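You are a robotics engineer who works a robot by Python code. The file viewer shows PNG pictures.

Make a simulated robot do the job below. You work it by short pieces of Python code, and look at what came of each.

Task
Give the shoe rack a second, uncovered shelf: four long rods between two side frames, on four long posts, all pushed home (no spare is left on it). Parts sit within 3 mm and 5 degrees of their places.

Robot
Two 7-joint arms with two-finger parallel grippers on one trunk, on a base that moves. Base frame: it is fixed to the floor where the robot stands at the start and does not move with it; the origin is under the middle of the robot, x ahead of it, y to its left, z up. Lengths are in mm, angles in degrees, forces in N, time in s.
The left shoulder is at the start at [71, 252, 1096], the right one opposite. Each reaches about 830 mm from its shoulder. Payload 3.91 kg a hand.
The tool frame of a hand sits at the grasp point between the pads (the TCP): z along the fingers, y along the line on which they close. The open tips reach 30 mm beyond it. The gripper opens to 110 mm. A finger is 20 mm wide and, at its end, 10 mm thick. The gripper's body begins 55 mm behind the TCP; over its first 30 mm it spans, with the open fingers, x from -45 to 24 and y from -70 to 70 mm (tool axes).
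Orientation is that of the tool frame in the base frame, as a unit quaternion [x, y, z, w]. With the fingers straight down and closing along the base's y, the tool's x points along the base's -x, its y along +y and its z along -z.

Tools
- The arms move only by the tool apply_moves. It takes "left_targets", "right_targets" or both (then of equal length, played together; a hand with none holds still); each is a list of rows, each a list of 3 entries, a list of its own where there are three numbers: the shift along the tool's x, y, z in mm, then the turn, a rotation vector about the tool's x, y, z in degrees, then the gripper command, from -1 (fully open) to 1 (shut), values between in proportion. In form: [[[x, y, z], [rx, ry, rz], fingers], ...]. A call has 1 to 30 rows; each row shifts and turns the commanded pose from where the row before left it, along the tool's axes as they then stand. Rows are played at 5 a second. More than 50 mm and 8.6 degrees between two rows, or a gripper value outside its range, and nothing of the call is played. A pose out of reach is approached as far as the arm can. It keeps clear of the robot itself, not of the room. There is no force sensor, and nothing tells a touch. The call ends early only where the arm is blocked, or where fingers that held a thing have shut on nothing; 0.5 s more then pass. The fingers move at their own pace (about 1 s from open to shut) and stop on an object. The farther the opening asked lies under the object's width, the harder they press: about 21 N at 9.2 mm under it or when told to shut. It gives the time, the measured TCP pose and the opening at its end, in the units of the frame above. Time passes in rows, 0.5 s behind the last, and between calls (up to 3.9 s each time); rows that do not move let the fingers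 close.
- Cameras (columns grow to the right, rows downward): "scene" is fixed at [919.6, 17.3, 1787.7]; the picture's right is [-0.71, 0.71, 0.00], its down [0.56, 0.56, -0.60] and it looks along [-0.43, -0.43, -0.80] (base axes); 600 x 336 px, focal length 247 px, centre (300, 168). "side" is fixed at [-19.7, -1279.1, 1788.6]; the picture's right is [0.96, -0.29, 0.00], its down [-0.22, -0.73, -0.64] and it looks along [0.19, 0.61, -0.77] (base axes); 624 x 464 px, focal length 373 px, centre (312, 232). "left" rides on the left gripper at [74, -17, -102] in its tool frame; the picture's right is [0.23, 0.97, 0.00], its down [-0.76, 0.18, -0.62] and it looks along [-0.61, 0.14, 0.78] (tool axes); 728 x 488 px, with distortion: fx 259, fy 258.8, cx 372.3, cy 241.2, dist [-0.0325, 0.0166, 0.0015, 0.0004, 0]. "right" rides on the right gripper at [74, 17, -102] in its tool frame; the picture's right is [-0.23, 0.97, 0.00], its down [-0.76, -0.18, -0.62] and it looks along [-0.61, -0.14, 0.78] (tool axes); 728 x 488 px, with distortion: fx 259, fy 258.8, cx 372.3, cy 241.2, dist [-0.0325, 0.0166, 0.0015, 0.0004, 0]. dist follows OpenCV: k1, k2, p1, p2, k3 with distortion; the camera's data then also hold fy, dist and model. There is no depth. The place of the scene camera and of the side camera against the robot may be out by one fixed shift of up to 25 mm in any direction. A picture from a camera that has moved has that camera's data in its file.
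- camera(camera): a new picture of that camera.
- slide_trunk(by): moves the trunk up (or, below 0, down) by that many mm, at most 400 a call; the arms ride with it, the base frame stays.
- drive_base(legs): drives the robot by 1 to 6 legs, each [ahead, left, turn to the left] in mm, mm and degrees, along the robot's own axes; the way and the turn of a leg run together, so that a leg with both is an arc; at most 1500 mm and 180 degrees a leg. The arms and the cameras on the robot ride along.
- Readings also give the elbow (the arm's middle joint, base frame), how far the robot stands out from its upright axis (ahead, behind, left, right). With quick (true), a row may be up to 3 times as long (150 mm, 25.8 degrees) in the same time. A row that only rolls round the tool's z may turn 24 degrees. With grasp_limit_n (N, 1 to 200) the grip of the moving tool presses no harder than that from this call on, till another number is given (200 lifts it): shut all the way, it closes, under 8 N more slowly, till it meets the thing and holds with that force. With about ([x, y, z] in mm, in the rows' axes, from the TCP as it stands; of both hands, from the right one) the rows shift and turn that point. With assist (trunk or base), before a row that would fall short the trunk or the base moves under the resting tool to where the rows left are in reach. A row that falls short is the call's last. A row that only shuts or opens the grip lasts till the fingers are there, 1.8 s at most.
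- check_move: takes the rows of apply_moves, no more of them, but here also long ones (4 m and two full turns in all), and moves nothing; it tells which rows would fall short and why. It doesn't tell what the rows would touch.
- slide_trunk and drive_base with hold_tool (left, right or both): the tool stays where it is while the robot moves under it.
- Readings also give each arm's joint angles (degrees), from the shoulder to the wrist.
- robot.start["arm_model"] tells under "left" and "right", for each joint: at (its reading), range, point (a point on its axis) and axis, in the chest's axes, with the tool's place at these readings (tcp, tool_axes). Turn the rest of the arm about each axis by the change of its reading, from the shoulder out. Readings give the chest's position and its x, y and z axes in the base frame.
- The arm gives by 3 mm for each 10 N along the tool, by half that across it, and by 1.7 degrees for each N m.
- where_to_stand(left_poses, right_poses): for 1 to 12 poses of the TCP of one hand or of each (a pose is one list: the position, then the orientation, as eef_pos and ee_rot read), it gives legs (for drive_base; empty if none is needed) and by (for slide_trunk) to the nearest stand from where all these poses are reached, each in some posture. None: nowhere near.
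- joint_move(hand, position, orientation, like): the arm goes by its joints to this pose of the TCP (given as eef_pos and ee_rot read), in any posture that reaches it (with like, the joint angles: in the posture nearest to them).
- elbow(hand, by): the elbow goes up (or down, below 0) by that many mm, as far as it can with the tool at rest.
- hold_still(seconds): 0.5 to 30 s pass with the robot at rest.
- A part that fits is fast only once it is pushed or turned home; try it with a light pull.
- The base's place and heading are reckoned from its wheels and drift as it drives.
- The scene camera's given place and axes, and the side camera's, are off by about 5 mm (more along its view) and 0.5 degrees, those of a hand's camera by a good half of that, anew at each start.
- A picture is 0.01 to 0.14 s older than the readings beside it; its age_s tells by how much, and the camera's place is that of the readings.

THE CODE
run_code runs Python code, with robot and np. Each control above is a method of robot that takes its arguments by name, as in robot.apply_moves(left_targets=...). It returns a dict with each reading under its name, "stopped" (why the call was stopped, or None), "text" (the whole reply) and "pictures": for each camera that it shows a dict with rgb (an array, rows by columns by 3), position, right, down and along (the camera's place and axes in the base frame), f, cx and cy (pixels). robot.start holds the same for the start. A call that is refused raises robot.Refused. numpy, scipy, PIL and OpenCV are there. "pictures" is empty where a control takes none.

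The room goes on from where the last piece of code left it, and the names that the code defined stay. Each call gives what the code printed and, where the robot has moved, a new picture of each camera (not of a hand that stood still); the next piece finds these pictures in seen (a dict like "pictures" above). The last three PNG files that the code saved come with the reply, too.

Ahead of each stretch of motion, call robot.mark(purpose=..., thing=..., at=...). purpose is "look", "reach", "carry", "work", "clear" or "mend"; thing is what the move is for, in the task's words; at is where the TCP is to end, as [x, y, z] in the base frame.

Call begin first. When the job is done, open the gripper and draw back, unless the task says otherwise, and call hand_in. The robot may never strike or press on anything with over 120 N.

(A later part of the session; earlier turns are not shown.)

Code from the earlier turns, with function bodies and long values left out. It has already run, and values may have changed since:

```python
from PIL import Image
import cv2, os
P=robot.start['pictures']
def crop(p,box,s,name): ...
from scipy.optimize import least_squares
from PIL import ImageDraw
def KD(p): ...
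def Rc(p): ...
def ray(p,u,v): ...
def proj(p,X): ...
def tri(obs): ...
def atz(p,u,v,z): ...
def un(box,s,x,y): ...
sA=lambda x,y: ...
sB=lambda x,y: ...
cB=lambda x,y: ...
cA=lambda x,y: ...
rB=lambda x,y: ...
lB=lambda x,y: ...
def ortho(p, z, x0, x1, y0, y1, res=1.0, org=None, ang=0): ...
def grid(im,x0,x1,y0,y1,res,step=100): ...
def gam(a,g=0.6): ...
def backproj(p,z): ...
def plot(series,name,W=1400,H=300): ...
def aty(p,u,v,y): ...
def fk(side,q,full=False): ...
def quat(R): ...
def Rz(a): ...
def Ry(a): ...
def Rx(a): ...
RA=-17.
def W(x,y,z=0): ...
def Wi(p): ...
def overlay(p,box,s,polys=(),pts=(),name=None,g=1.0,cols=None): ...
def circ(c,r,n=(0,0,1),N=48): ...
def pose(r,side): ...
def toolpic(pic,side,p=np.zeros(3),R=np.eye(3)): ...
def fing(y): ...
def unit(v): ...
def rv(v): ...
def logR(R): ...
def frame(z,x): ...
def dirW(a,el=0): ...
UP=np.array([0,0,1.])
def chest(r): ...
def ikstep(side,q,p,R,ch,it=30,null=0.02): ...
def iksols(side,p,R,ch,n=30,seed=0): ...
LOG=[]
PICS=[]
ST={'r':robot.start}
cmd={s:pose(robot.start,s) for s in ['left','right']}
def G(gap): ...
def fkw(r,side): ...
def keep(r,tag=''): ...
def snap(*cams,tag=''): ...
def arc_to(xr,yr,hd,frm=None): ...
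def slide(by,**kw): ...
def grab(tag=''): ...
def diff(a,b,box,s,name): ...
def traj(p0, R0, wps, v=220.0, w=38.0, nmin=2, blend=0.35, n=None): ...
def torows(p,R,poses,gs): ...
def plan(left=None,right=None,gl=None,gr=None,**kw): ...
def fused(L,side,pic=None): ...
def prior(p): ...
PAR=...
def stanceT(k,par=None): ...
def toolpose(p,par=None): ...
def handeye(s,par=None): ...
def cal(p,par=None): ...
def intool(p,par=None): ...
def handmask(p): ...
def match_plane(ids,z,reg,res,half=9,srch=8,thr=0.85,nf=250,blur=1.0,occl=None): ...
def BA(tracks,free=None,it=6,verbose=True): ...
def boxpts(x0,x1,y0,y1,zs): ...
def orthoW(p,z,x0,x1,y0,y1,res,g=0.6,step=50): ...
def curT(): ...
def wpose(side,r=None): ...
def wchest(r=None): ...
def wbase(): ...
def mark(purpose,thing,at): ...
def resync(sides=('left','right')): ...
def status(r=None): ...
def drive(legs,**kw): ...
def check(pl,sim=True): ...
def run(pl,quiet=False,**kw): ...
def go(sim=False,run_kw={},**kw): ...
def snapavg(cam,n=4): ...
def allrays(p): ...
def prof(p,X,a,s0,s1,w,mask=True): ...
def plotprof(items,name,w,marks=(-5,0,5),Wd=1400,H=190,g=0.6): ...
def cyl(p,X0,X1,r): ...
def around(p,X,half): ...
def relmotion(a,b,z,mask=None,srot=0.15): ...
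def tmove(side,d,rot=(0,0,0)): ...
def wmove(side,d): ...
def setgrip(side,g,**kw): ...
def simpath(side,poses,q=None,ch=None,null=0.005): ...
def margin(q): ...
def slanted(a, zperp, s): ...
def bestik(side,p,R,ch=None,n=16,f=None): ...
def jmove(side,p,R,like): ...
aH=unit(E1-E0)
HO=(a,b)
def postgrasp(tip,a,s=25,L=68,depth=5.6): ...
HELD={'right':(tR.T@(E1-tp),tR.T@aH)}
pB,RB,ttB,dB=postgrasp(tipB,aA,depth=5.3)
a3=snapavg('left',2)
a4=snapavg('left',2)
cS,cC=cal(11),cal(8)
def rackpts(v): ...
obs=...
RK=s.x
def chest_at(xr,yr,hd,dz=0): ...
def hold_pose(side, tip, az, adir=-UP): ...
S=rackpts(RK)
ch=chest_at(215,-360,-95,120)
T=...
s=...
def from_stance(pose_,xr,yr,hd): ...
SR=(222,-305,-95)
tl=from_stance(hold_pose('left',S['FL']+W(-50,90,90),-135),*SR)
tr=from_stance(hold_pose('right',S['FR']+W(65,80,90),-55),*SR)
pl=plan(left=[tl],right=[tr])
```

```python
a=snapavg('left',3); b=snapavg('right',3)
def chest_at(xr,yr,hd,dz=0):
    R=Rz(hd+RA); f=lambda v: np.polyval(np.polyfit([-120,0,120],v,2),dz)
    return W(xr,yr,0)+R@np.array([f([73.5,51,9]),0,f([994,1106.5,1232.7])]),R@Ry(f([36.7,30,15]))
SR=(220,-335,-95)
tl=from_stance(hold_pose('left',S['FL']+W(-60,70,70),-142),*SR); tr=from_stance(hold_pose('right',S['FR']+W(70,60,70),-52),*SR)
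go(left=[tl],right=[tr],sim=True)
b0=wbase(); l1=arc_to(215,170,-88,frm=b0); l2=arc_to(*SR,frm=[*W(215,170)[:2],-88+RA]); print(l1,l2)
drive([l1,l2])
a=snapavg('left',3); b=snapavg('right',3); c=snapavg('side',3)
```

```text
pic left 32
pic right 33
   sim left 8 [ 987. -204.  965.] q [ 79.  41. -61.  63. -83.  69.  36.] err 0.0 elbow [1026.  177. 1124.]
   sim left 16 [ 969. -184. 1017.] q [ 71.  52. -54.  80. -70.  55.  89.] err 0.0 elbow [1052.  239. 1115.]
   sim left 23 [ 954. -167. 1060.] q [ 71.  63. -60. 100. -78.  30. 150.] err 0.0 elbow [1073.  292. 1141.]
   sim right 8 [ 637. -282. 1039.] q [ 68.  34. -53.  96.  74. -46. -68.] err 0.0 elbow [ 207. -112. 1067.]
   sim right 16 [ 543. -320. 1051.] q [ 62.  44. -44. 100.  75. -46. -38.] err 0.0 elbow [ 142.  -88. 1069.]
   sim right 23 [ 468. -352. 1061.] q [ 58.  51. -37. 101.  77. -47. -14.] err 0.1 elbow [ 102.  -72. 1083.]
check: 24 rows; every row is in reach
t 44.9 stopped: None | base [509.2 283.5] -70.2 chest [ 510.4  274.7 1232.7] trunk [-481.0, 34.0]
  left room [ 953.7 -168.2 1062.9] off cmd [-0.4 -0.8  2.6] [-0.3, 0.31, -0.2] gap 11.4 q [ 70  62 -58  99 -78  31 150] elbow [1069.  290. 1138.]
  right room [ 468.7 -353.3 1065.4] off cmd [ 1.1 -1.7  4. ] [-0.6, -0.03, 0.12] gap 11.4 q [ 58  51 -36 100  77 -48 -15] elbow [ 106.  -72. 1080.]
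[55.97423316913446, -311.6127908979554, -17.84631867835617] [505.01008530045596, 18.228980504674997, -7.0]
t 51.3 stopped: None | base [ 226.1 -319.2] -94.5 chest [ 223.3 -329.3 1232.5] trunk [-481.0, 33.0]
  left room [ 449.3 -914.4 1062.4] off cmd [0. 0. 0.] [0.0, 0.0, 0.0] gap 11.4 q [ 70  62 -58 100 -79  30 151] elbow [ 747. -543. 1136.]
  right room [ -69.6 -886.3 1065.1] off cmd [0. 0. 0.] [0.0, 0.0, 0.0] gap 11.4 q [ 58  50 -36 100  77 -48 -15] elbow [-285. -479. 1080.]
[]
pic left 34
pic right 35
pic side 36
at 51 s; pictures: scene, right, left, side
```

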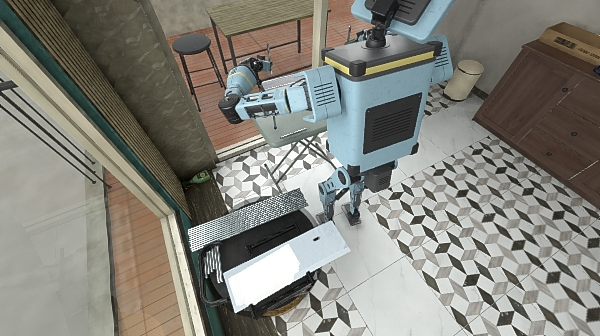

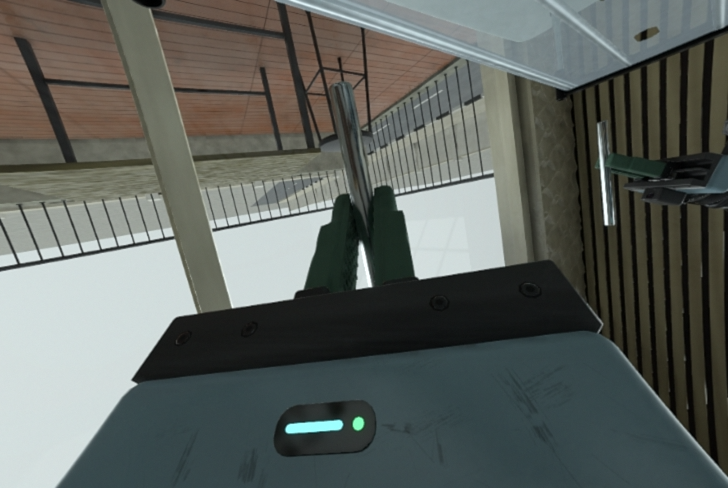

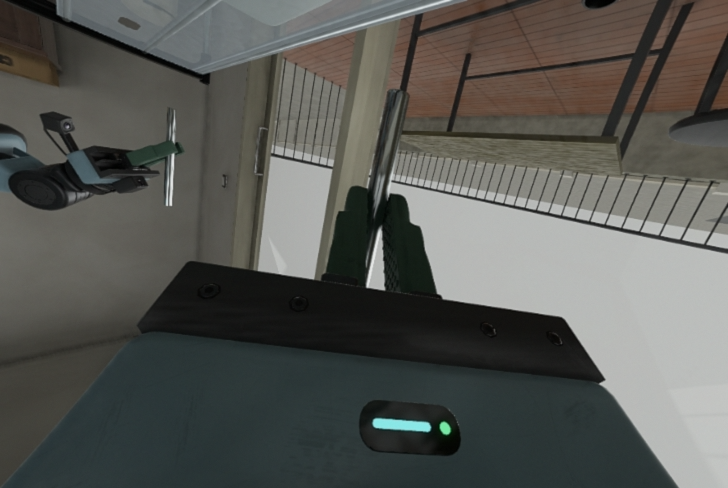

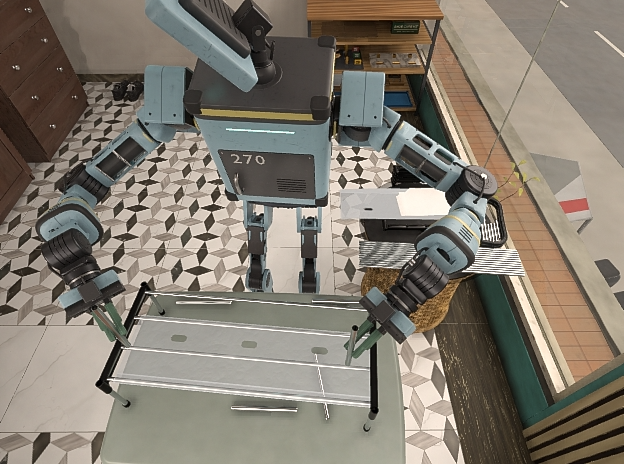

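```python
def sleeve(c,top,n=UP,r=8.3,L=55): return cyl(c,top-L*n,top,r)
def heldpost(side,pic=None,L=170):
    tp,tR=toolpose(pic) if pic is not None else wpose(side); tt,d=HELD[side]; return tp+tR@(tt-L*d),tp+tR@tt
def tiles(ims,nc,name):
    w=max(i.width for i in ims);h=max(i.height for i in ims); nr=-(-len(ims)//nc); im=Image.new('RGB',(w*nc,h*nr))
    for k,i in enumerate(ims): im.paste(i,(k%nc*w,k//nc*h))
    im.save(name)
a,b,c=PICS[34],PICS[35],PICS[36]
hl=heldpost('left',a); hr=heldpost('right',b); ims=[];BX=[]
for p,X in [(a,S['FR']),(a,S['FL']),(b,S['FL']),(b,S['FR']),(a,hr[1]),(b,hl[1]),(c,(hl[0]+hl[1])/2),(c,(hr[0]+hr[1])/2)]:
    q=cal(p); box=around(q,X,32); BX.append(box)
    ims.append(overlay(q,box,6,sleeve(q,S['FL'])+sleeve(q,S['FR'])+cyl(q,*hl,6)+cyl(q,*hr,6),g=0.55,cols=[(255,0,0)]))
tiles(ims,4,'a.png'); print(BX)
```

```text
[(172, 50, 236, 114), (539, -20, 603, 44), (520, 67, 584, 131), (74, -49, 138, 15), (136, 76, 200, 140), (570, 89, 634, 153), (325, 309, 389, 373), (86, 292, 150, 356)]
at 51 s; pictures: a.png
```

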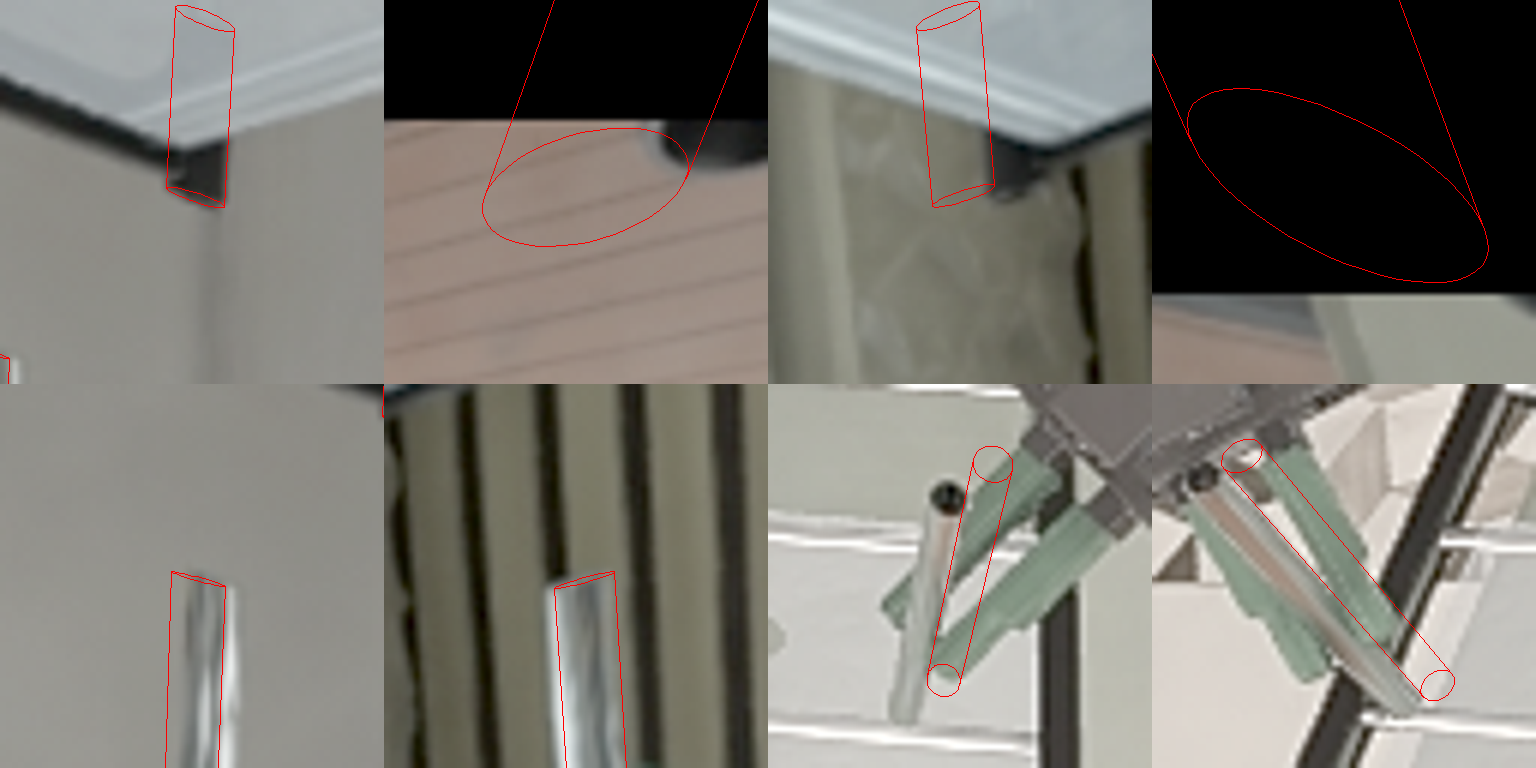

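```python
def tl_(k,x,y,s=6,nc=4,sz=384): return un(BX[k],s,x-(k%nc)*sz,y-(k//nc)*sz)
def f(v):
    par=dict(PAR); par[('st',2)]=v[:3]; ca,cb,cc=cal(a,par),cal(b,par),cal(c); r=[]
    r+=list(proj(ca,S['FR'])[0]-tl_(0,199,200))+list(proj(cb,S['FL'])[0]-tl_(2,1018,193))
    r+=list(0.3*(proj(ca,S['FL'])[0]-[603,-2]))
    for p,s,k,uv in [(a,'left',6,(947,498)),(b,'right',7,(1203,478))]:
        tp,tR=toolpose(p,par); tt,d=HELD[s]; r+=list(proj(cc,tp+tR@(tt-170*d))[0]-tl_(k,*uv))
    return r
s=least_squares(f,PAR[('st',2)]); print(PAR[('st',2)],s.x,s.fun); PAR[('st',2)]=s.x; resync(); status()
mark('carry','long post',hold_pose('right',S['FR'],-52)[0])
go(left=[hold_pose('left',S['FL']+35*UP,-142),hold_pose('left',S['FL']+14*UP,-142)],right=[hold_pose('right',S['FR']+35*UP,-52),hold_pose('right',S['FR']+14*UP,-52)],v=100)
def settle(t=0.5): keep(robot.hold_still(seconds=t))
settle(); a=snapavg('left',3); b=snapavg('right',3); c=snapavg('side',2)
def showins(items,name='a.png',nc=2,sz=700,g=0.55):
    ims=[];bx=[]
    for p,X,hf,polys in items:
        q=cal(p); box=around(q,X,hf); bx.append((box,sz/(2*hf)))
        ims.append(overlay(q,box,sz/(2*hf),polys(q),g=g,cols=[(255,0,0)]))
    tiles(ims,nc,name)
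    return lambda k,x,y: un(bx[k][0],bx[k][1],x-(k%nc)*sz,y-(k//nc)*sz)
hl=heldpost('left',a); hr=heldpost('right',b)
pf=lambda q: sleeve(q,S['FL'])+sleeve(q,S['FR'])+cyl(q,*hl,6)+cyl(q,*hr,6)
px=showins([(b,S['FR']+5*UP,50,pf),(a,S['FR']+5*UP,25,pf),(a,S['FL']+5*UP,50,pf),(b,S['FL']+5*UP,25,pf)])
```

```text
[ 3.4  7.1 -0.8] [-5.1  2.9 -1.3] [-0.5 -1.7 -0.5 -1.2 -0.5 -1.9  0.9 -1.3 -1.  -2. ]
t 51.3 stopped: None | base [ 219.2 -325.8] -95.0 chest [ 216.3 -335.9 1232.5] trunk [-481.0, 33.0]
  left room [ 436.4 -923.2 1062.4] off cmd [0. 0. 0.] [0.0, 0.0, 0.0] gap 11.4 q [ 70  62 -58 100 -79  30 151] elbow [ 738. -555. 1136.]
  right room [ -82.2 -889.9 1065.1] off cmd [0. 0. 0.] [0.0, 0.0, 0.0] gap 11.4 q [ 58  50 -36 100  77 -48 -15] elbow [-293. -480. 1080.]
check: 8 rows; every row is in reach
t 53.4 stopped: None | base [ 219.2 -325.8] -95.0 chest [ 216.1 -336.2 1232.5] trunk [-481.0, 33.0]
  left room [  493.5 -1002.2  1004. ] off cmd [-0.7 -1.1 -0.3] [0.02, 0.01, 0.2] gap 11.4 q [ 67  50 -50  69 -63  42 120] elbow [ 690. -596. 1101.]
  right room [-154.9 -955.3 1006.4] off cmd [-0.3 -1.4  0.9] [0.05, -0.31, -0.1] gap 11.4 q [ 61  42 -34  72  90 -50 -43] elbow [-265. -518. 1069.]
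pic left 37
pic right 38
pic side 39
at 54 s; pictures: scene, right, left, side, a.png
```

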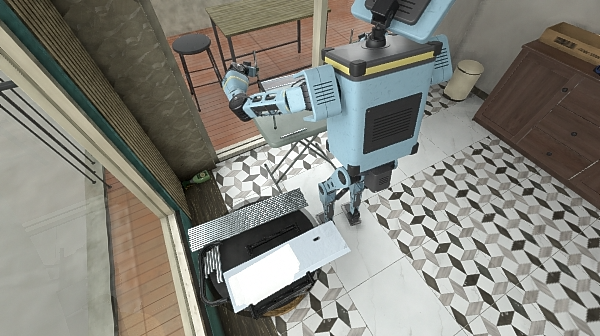

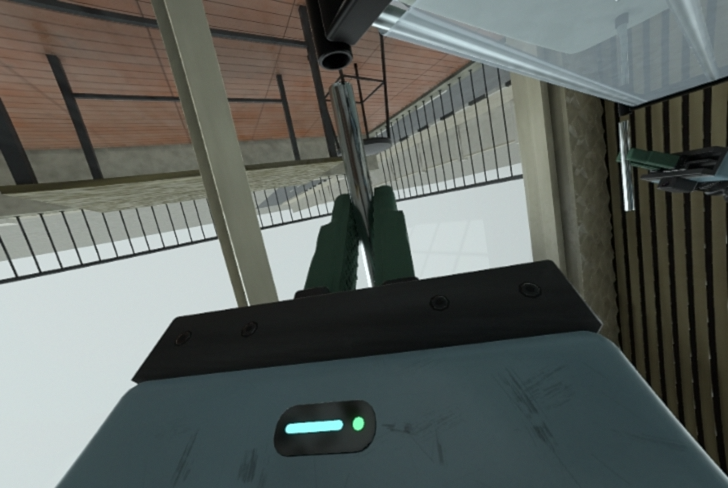

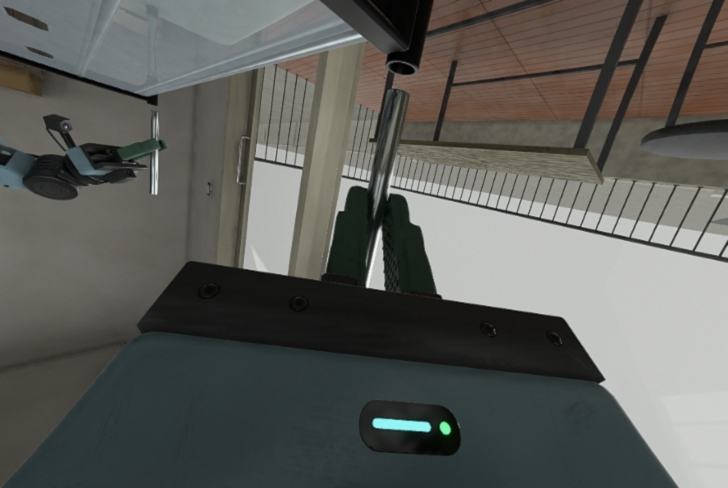

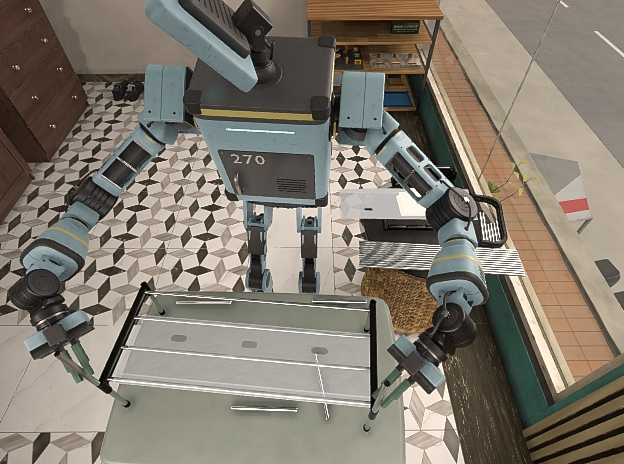

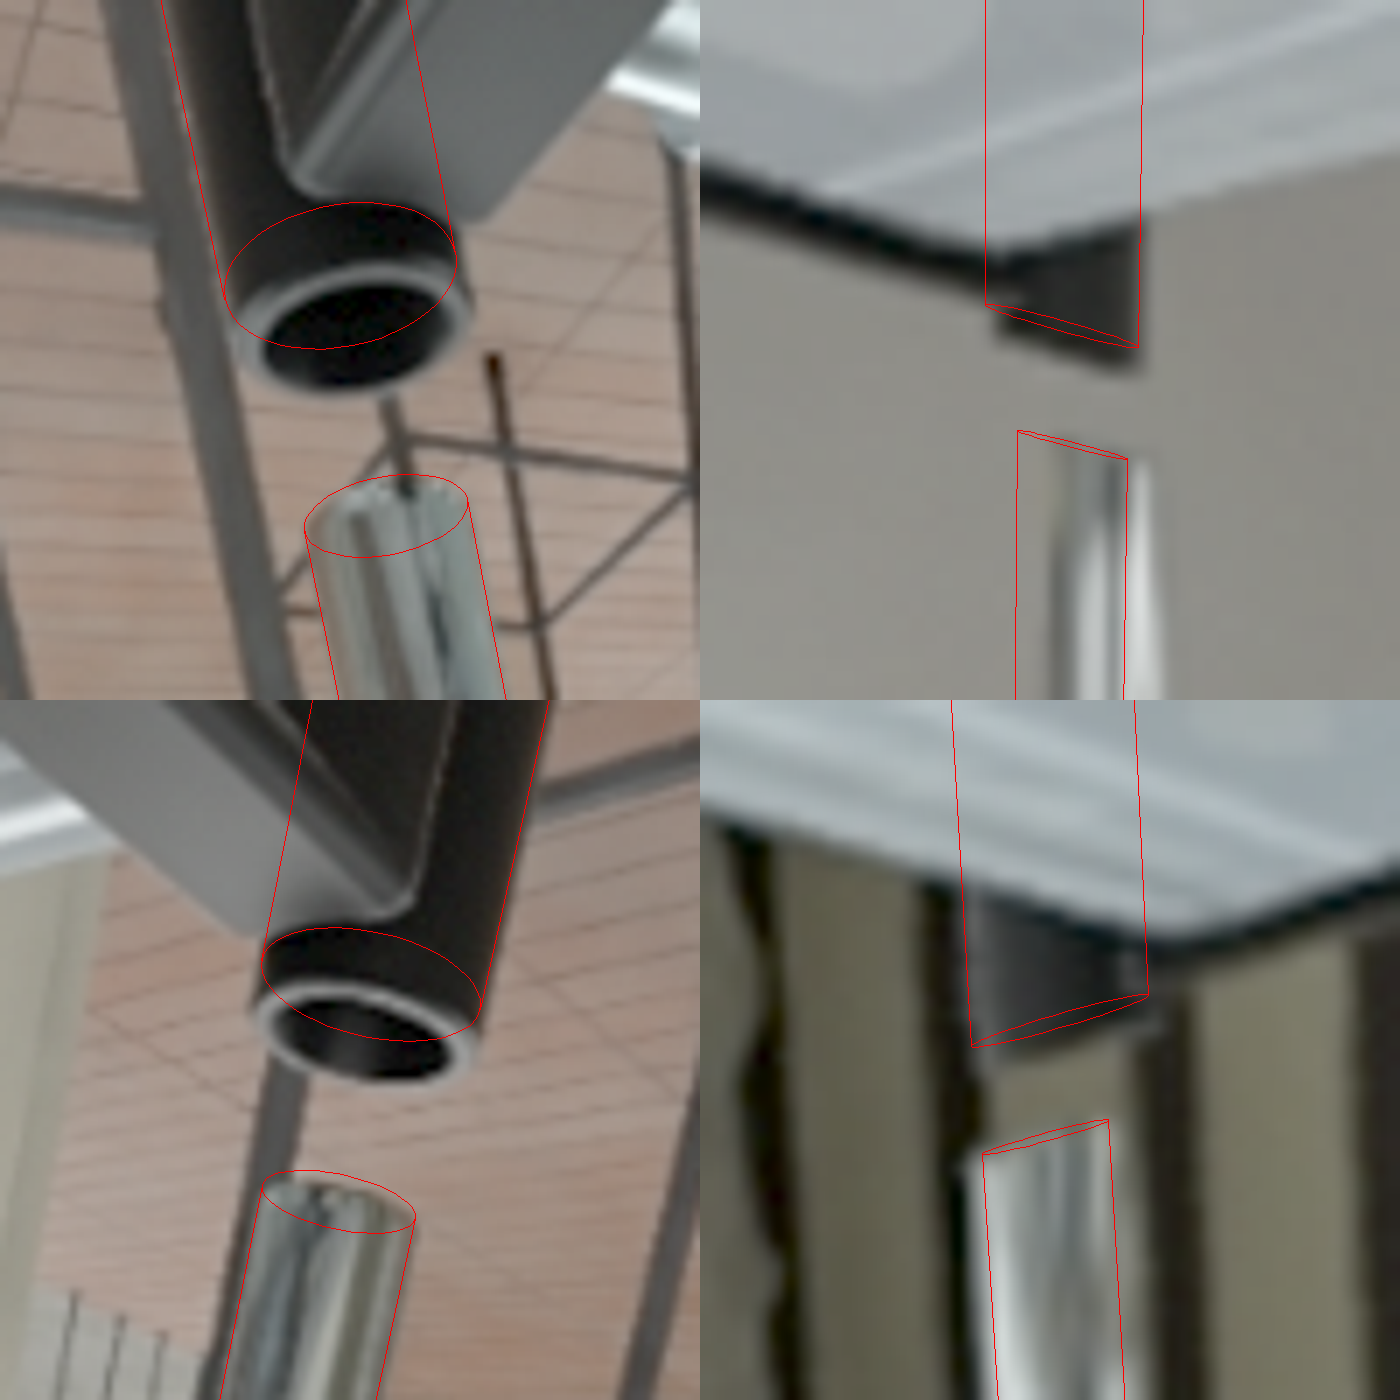

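```python
from scipy.ndimage import map_coordinates
from scipy.optimize import minimize
def gray(p,g=0.6): return 255*(p.get('fl',p['rgb']).mean(2)/255.)**g
def samp(I,uv): return map_coordinates(I,[uv[:,1],uv[:,0]],order=1,mode='nearest')
def fit_rim(q,X0,n=UP,r=7.55,srch=6,fixdepth=False):
    # bright end ring of a sleeve, seen from close by
    I=gray(q); v=unit(X0-q['position']); e1=unit(np.cross(v,n)); e2=np.cross(e1,v); C=circ([0,0,0],1,n,73)[:-1]
    def sc(X): return (samp(I,proj(q,X+r*C))-samp(I,proj(q,X+(r-2.2)*C))).clip(-40,40).mean()+0.5*samp(I,proj(q,X+r*C)).clip(0,130).mean()-0.5*samp(I,proj(q,X+3*C)).mean()
    best=max(((sc(X0+i*e1+j*e2),i,j) for i in np.arange(-srch,srch+.1,.4) for j in np.arange(-srch,srch+.1,.4)))
    X=X0+best[1]*e1+best[2]*e2
    for it in range(3):   # inner edge: steepest rise from the dark bore
        rs=np.arange(r-2.3,r+0.3,0.04); V=np.array([samp(I,proj(q,X+x*C)) for x in rs]); D=np.gradient(cv2.GaussianBlur(V,(1,15),4),axis=0); k=D.argmax(0); w=D.max(0)/D.max()
        uv=proj(q,X+rs[k][:,None]*C); dirs=np.array([ray(q,*u)[1] for u in uv])
        def res(z):
            Y=X+z[0]*e1+z[1]*e2; t=((Y-q['position'])@n)/(dirs@n); Pn=q['position']+dirs*t[:,None]-Y; rr=np.linalg.norm(Pn,axis=1)
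            return w*(rr-z[2])/np.sqrt((Pn@e1/rr)**2+(1-(Pn@e1/rr)**2)/(v@n)**2)
        s=least_squares(res,[0,0,r-1],loss='soft_l1',f_scale=0.05); X=X+s.x[0]*e1+s.x[1]*e2
    return X,s.x[2],float(np.std(s.fun))
for k in S: S[k][2]=919.3
for p,k,h in [(b,'FR',hr),(a,'FL',hl)]:
    q=cal(p); X,r_,e=fit_rim(q,S[k]); v=X-q['position']; print(k,'rim',Wi(X),'r',round(r_,3),round(e,3),'dist',np.linalg.norm(v).round(1),'ray',np.round(Wi(unit(v)),3).tolist(),'tip',Wi(h[1]))
    S[k]=X
it=[]
for p,k in [(a,'FR'),(b,'FL')]:
    q=cal(p); it+=[((k,'sleeve'),prof(q,S[k],UP,-6,-2,14)),((k,'post'),prof(q,S[k],UP,14,30,14)),((k,'post'),prof(q,S[k],UP,40,65,14)),((k,'post top'),prof(q,S[k],UP,140,175,14))]
plotprof(it,'a.png',14,marks=(-8.4,-6,0,6,8.4),H=160)
```

```text
FR rim [-147.  -962.6  919.5] r 6.617 0.089 dist 156.4 ray [0.439, -0.766, -0.47] tip [-146.9 -963.8  931.1]
FL rim [  474.1 -1016.6   919.2] r 6.646 0.093 dist 162.1 ray [-0.658, -0.657, -0.367] tip [  473.5 -1018.4   929.8]
at 54 s; pictures: a.png
```

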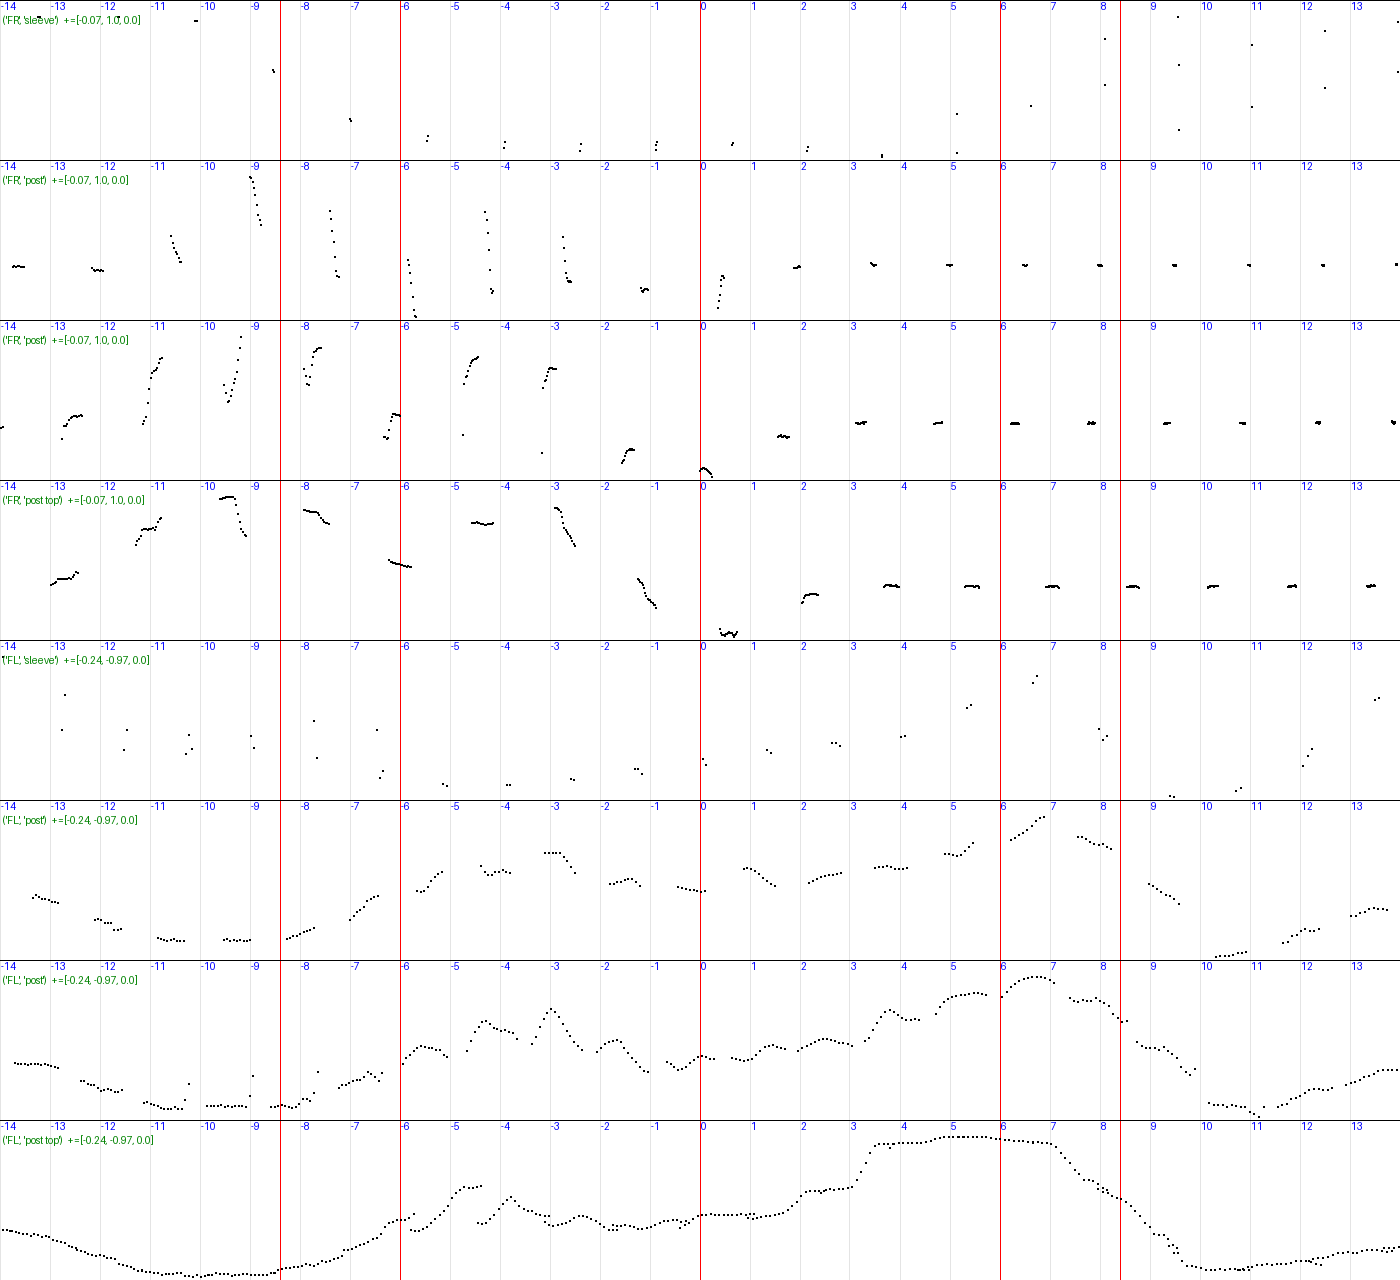

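```python
def fingers_w(pic):
    tp,tR=toolpose(pic); g=LOG[pic['log']][pic['cam']+'_finger_gap']/2+0.65
    return [tp+np.array([[10,y,-20],[10,y,30],[-10,y,30],[-10,y,-20]])@tR.T for y in (g,-g)]
pf=lambda q: fingers_w(a)+fingers_w(b)+cyl(q,*hl,6.2)+cyl(q,*hr,6.2)+sleeve(q,S['FL'])+sleeve(q,S['FR'])
h0=heldpost('right',HO[1])
px=showins([(a,hr[1]+65*UP,35,pf),(b,hl[1]+65*UP,35,pf),(HO[0],h0[1]-70*aH,50,lambda q:fingers_w(HO[1])+cyl(q,*h0,6.2)),(c,hr[1]+70*UP,35,pf),(c,hl[1]+70*UP,35,pf)],nc=3,sz=520)
for p in (a,b): print(p['cam'],[np.round(logR(x[1]@prior(p)[1].T),2).tolist() for x in (pose(LOG[p['log']],p['cam']),fkw(LOG[p['log']],p['cam']))],[np.round(x[0]-prior(p)[0],1).tolist() for x in (pose(LOG[p['log']],p['cam']),fkw(LOG[p['log']],p['cam']))])
```

```text
left [[0.04, 0.0, -0.05], [-0.03, 0.01, -0.03]] [[0.6, 0.1, -0.2], [-1.2, 1.4, -0.6]]
right [[0.04, 0.02, 0.04], [-0.03, 0.02, -0.01]] [[-0.3, 0.2, -0.3], [-0.6, 0.1, -1.6]]
at 54 s; pictures: a.png
```

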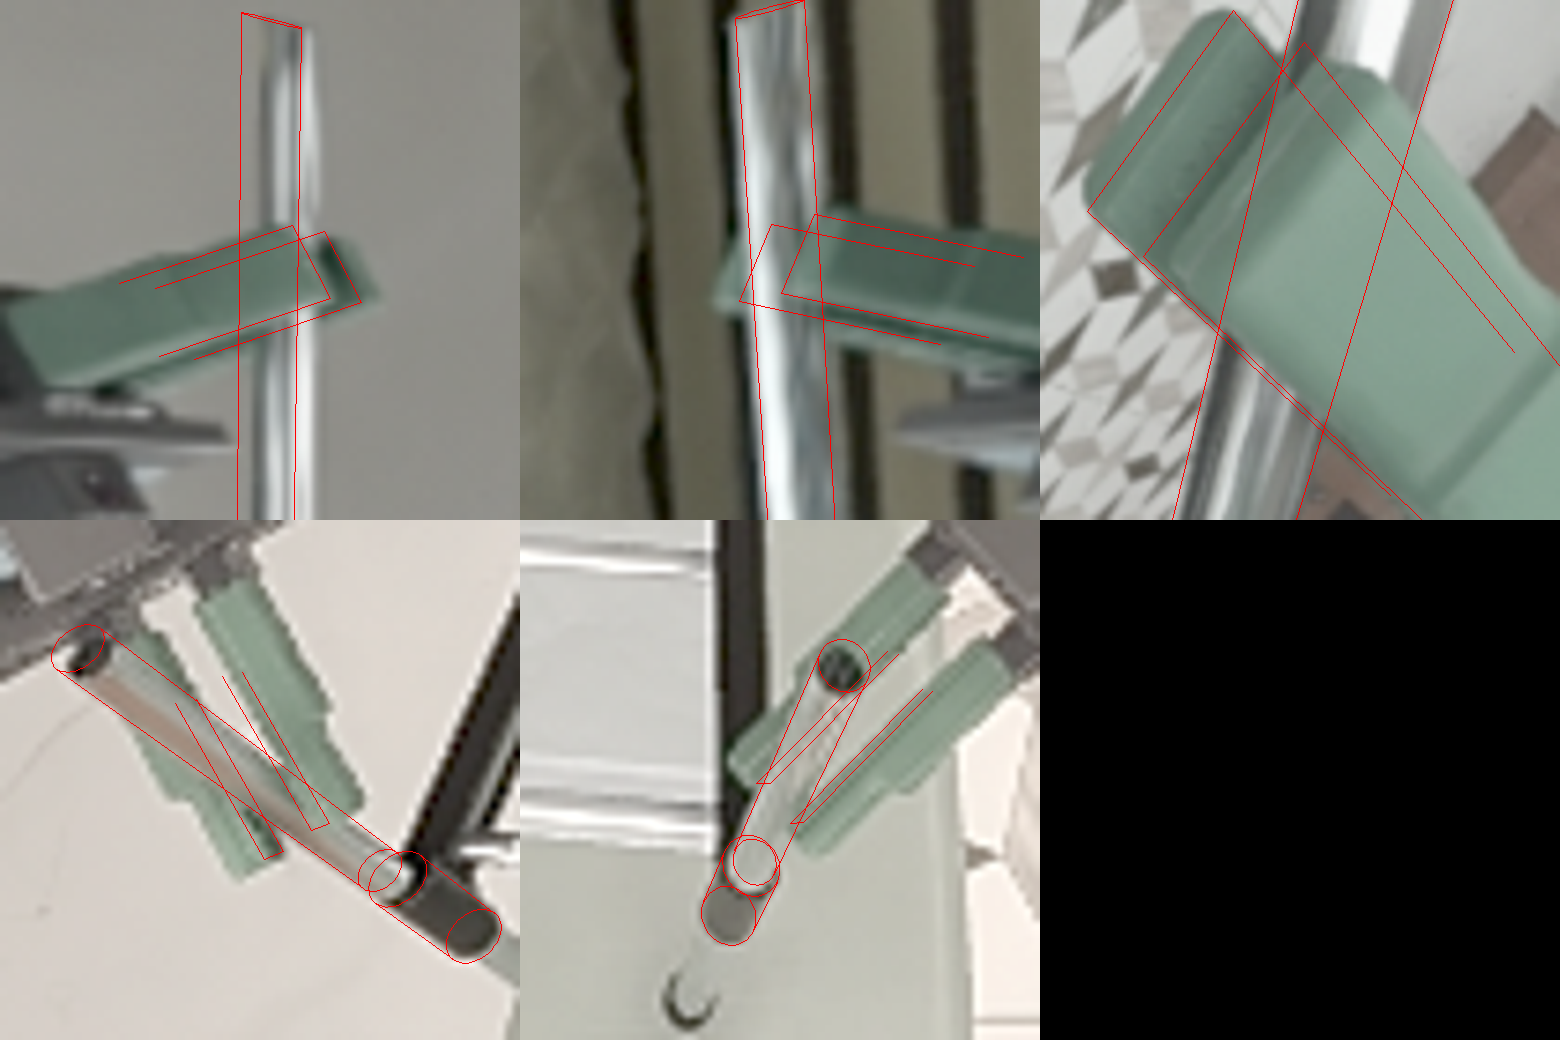

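```python
it=[]
for i,s in [(25,'right'),(33,'right'),(35,'right'),(38,'right'),(34,'left'),(37,'left')]:
    tt,d=HELD[s]; it.append(((i,s),prof(intool(i),tt,d,-25,-5,10)))
it.append(('FR',prof(cal(b),S['FR'],UP,-7,-2,10))); it.append(('FL',prof(cal(a),S['FL'],UP,-7,-2,10)))
plotprof(it,'a.png',10,marks=(-8.4,-6,0,6,8.4),H=160)
def rect(q,X,ax,w,s0,s1,res=0.06,g=0.55,marks=()):
    ax=unit(ax); n=unit(np.cross(X-q['position'],ax)); T,Sx=np.meshgrid(np.arange(-w,w,res),np.arange(s1,s0,-res))
    uv=proj(q,X+np.outer(T.ravel(),-n)+np.outer(Sx.ravel(),ax)).astype(np.float32)
    A=cv2.remap(q.get('fl',q['rgb']).astype(np.float32),uv[:,0].reshape(T.shape),uv[:,1].reshape(T.shape),cv2.INTER_CUBIC)
    im=Image.fromarray(gam(A.clip(0,255),g)); d=ImageDraw.Draw(im)
    for x in range(-int(w),int(w)+1):
        u=(x+w)/res
        for sv in range(int(np.ceil(s0/10))*10,int(s1)+1,10):
            v=(s1-sv)/res; L=7 if x%5==0 else 2; d.line([u,v-L,u,v+L],fill=(255,255,0) if x else (255,0,0))
    for x in marks: u=(x+w)/res; d.line([u,0,u,im.height],fill=(0,255,255))
    d.text((3,3),'%s %d right=%s'%(q['cam'],q['id'],np.round(Wi(-n),2).tolist()),fill=(255,0,0))
    return im
tiles([rect(cal(p),S[k],UP,14,-14,30,0.07) for p,k in [(b,'FR'),(a,'FR'),(a,'FL'),(b,'FL')]],4,'b.png')
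```

```text
at 54 s; pictures: a.png, b.png
```

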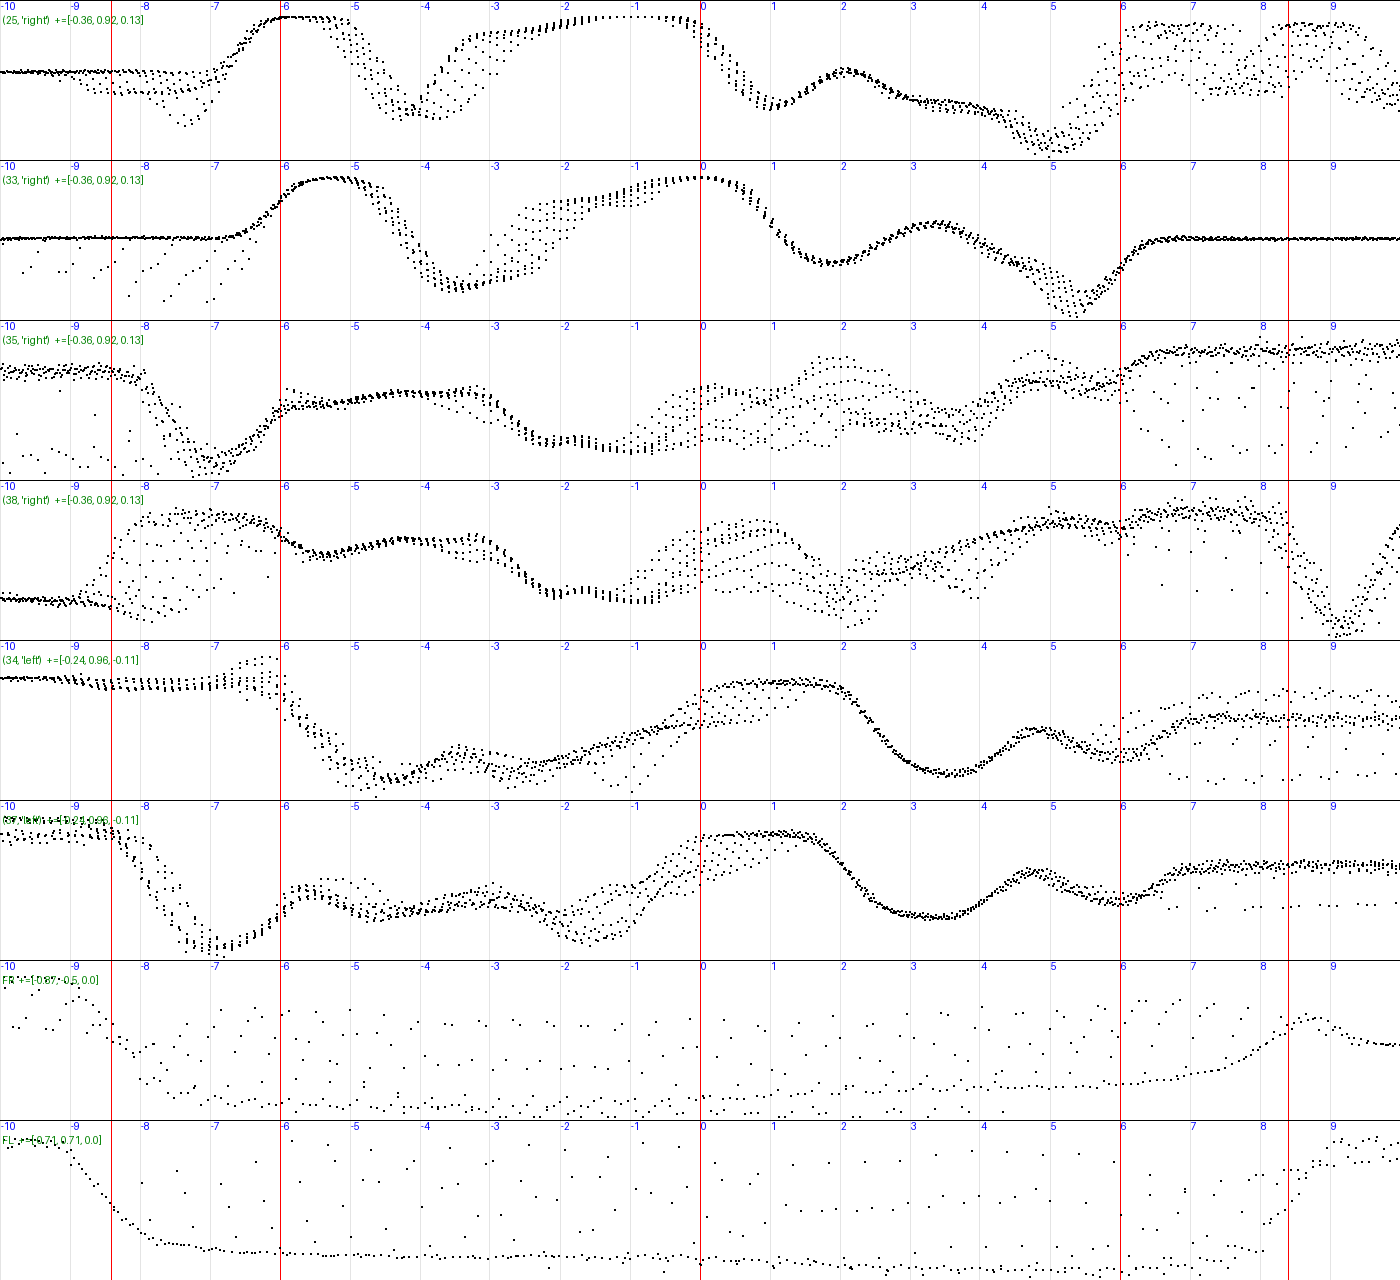

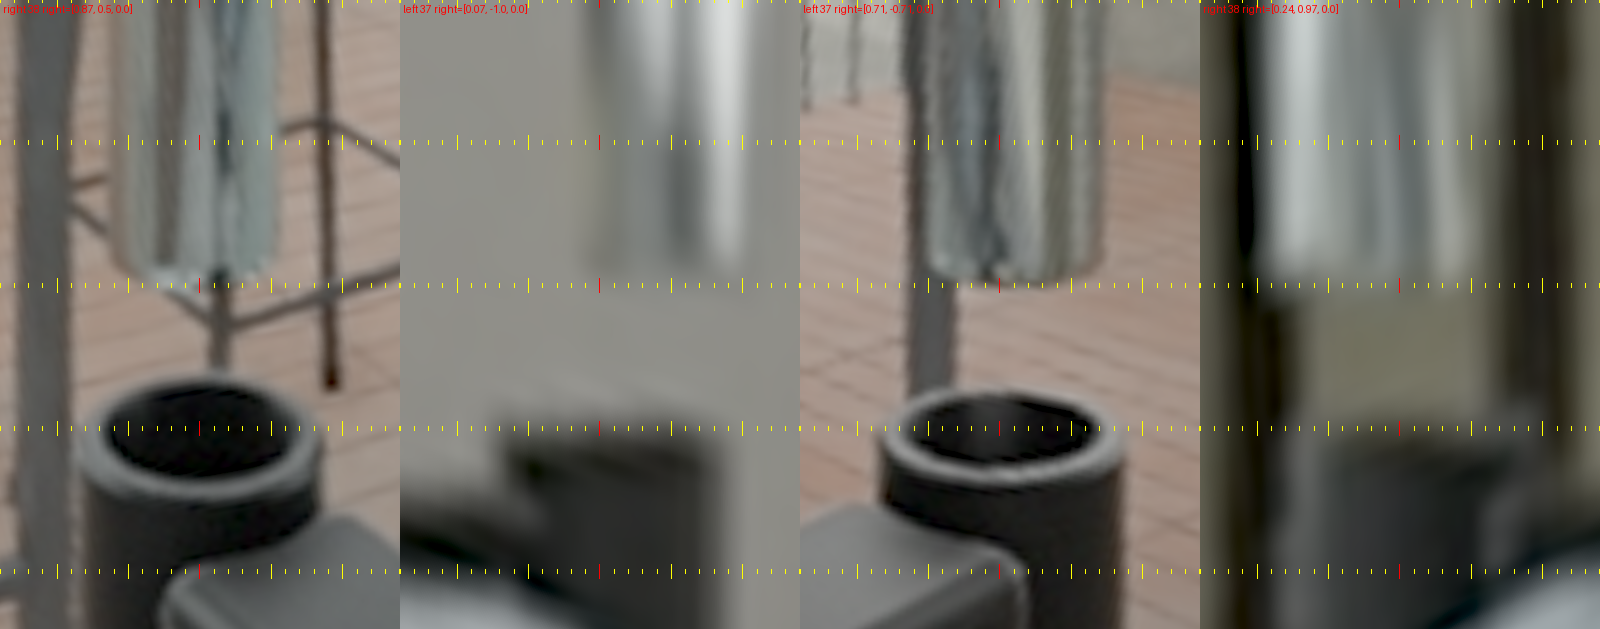

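```python
def reheld(side,pic,tipw):
    tp,tR=toolpose(pic); HELD[side]=(tR.T@(tipw-tp),HELD[side][1]); print(side,'tip in tool',HELD[side][0])
reheld('right',b,S['FR']+W(1.8,-3.9,10.4)); reheld('left',a,S['FL']+W(0.1,-1.6,10.5))
go(left=[wmove('left',W(-0.1,1.6,-8))],right=[wmove('right',W(-1.8,3.9,-8))],v=20)
settle(); a=snapavg('left',3); b=snapavg('right',3)
def refit(k,p):
    X,r_,e=fit_rim(cal(p),S[k],srch=2.5); print(k,Wi(X),round(r_,2),round(e,2)); return X
def views(L,name='a.png',s0=-14,s1=30): tiles([rect(cal(p),X,UP,14,s0,s1,0.07) for p,X in L],4,name)
views([(b,S['FR']),(a,S['FR']),(a,S['FL']),(b,S['FL'])])
```

```text
right tip in tool [59.5  0.1 51.2]
left tip in tool [57.3 -0.  54.2]
check: 4 rows; every row is in reach
t 55.0 stopped: None | base [ 219.2 -325.9] -95.0 chest [ 216.2 -336.3 1232.5] trunk [-481.0, 33.0]
  left room [  494.6 -1000.7   995.7] off cmd [ 0.5 -1.2 -0.5] [0.02, -0.0, 0.24] gap 11.4 q [ 66  49 -50  69 -63  42 119] elbow [ 688. -592. 1096.]
  right room [-156.6 -951.1  996.6] off cmd [-0.3 -1.2 -0.8] [-0.01, -0.28, -0.02] gap 11.4 q [ 60  42 -33  72  90 -50 -44] elbow [-263. -518. 1064.]
pic left 40
pic right 41
at 56 s; pictures: scene, right, left, side, a.png
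```

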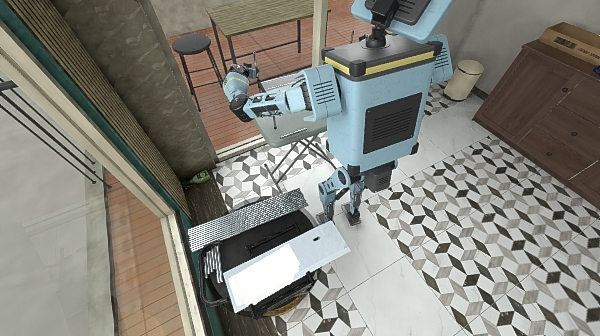

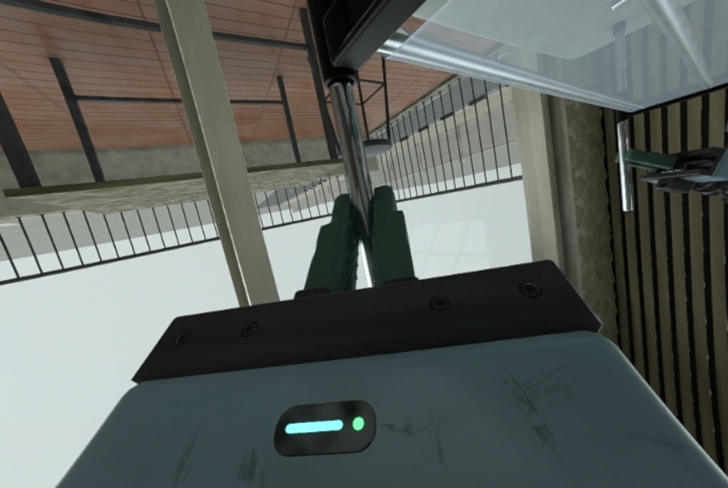

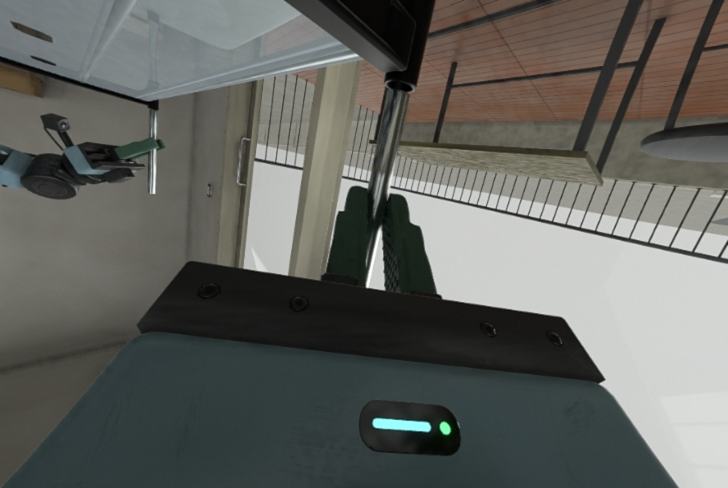

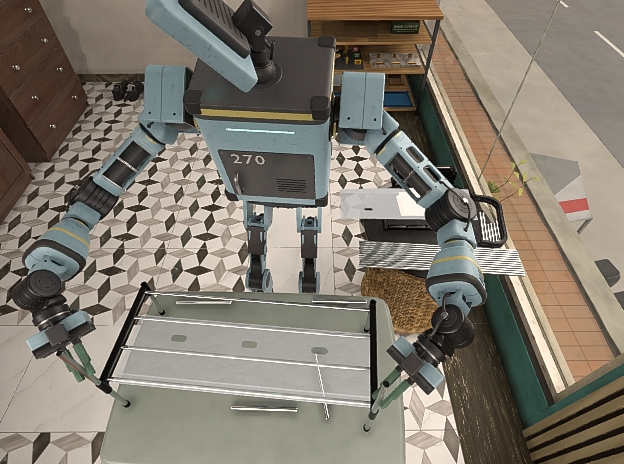

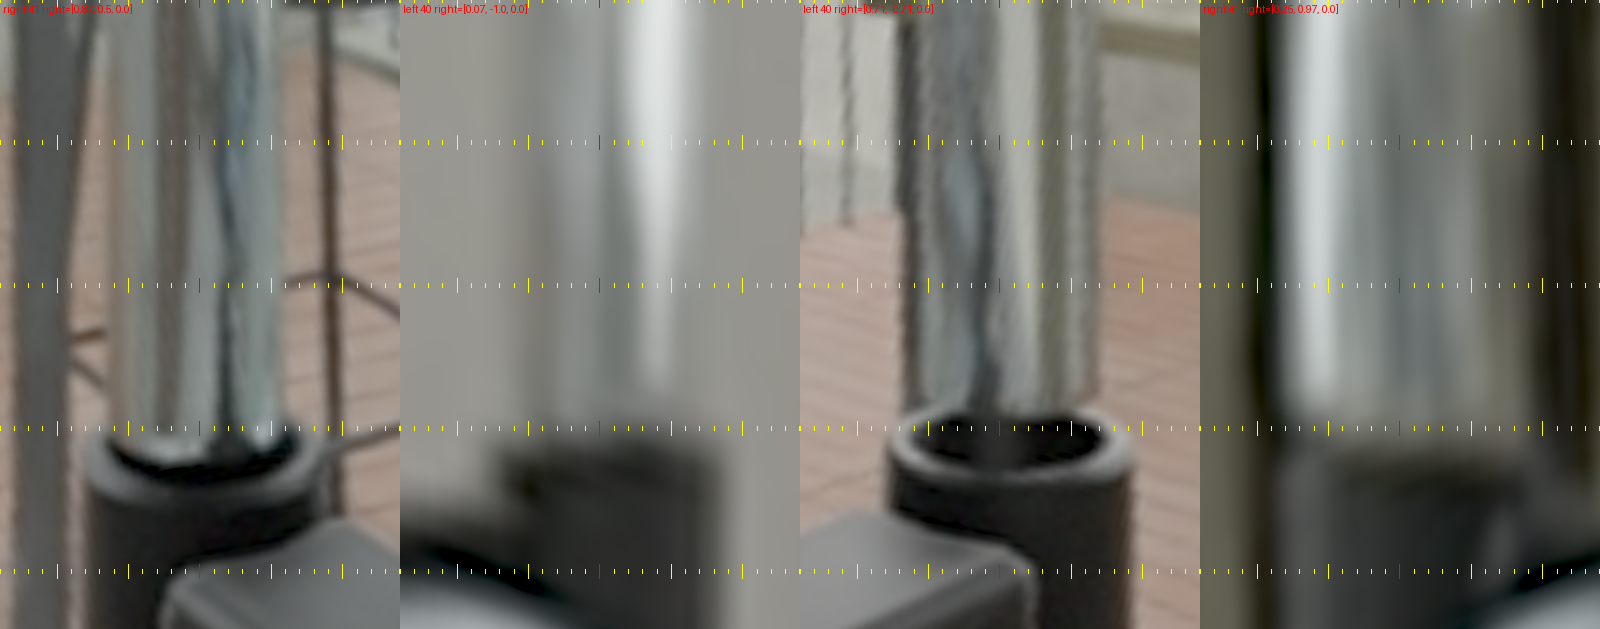

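```python
mark('work','long post',cmd['right'][0]-25*UP)
go(right=[wmove('right',W(0.5,0.3,-1)),wmove('right',W(0.5,0.3,-10))],v=12)
b=snapavg('right',2); a=snapavg('left',2)
views([(b,S['FR']),(a,S['FR']),(a,S['FL']),(b,S['FL'])])
tiles([rect(cal(p),S['FR'],UP,25,-20,190,0.22) for p in (PICS[40],a)],2,'b.png')
```

```text
check: 6 rows; every row is in reach
t 57.1 stopped: None | base [ 219.2 -325.9] -95.0 chest [ 218.6 -336.3 1232.7] trunk [-481.0, 33.0]
  left room [  495.  -1000.6   995.3] off cmd [ 0.9 -1.1 -0.9] [0.01, 0.03, 0.24] gap 11.4 q [ 66  49 -50  68 -63  42 119] elbow [ 688. -592. 1096.]
  right room [-155.7 -951.6  995. ] off cmd [ 0.2 -1.9  7.5] [-0.59, -0.7, -0.1] gap 11.4 q [ 59  42 -33  72  91 -49 -45] elbow [-262. -515. 1060.]
pic right 42
pic left 43
at 58 s; pictures: scene, side, a.png, b.png
```

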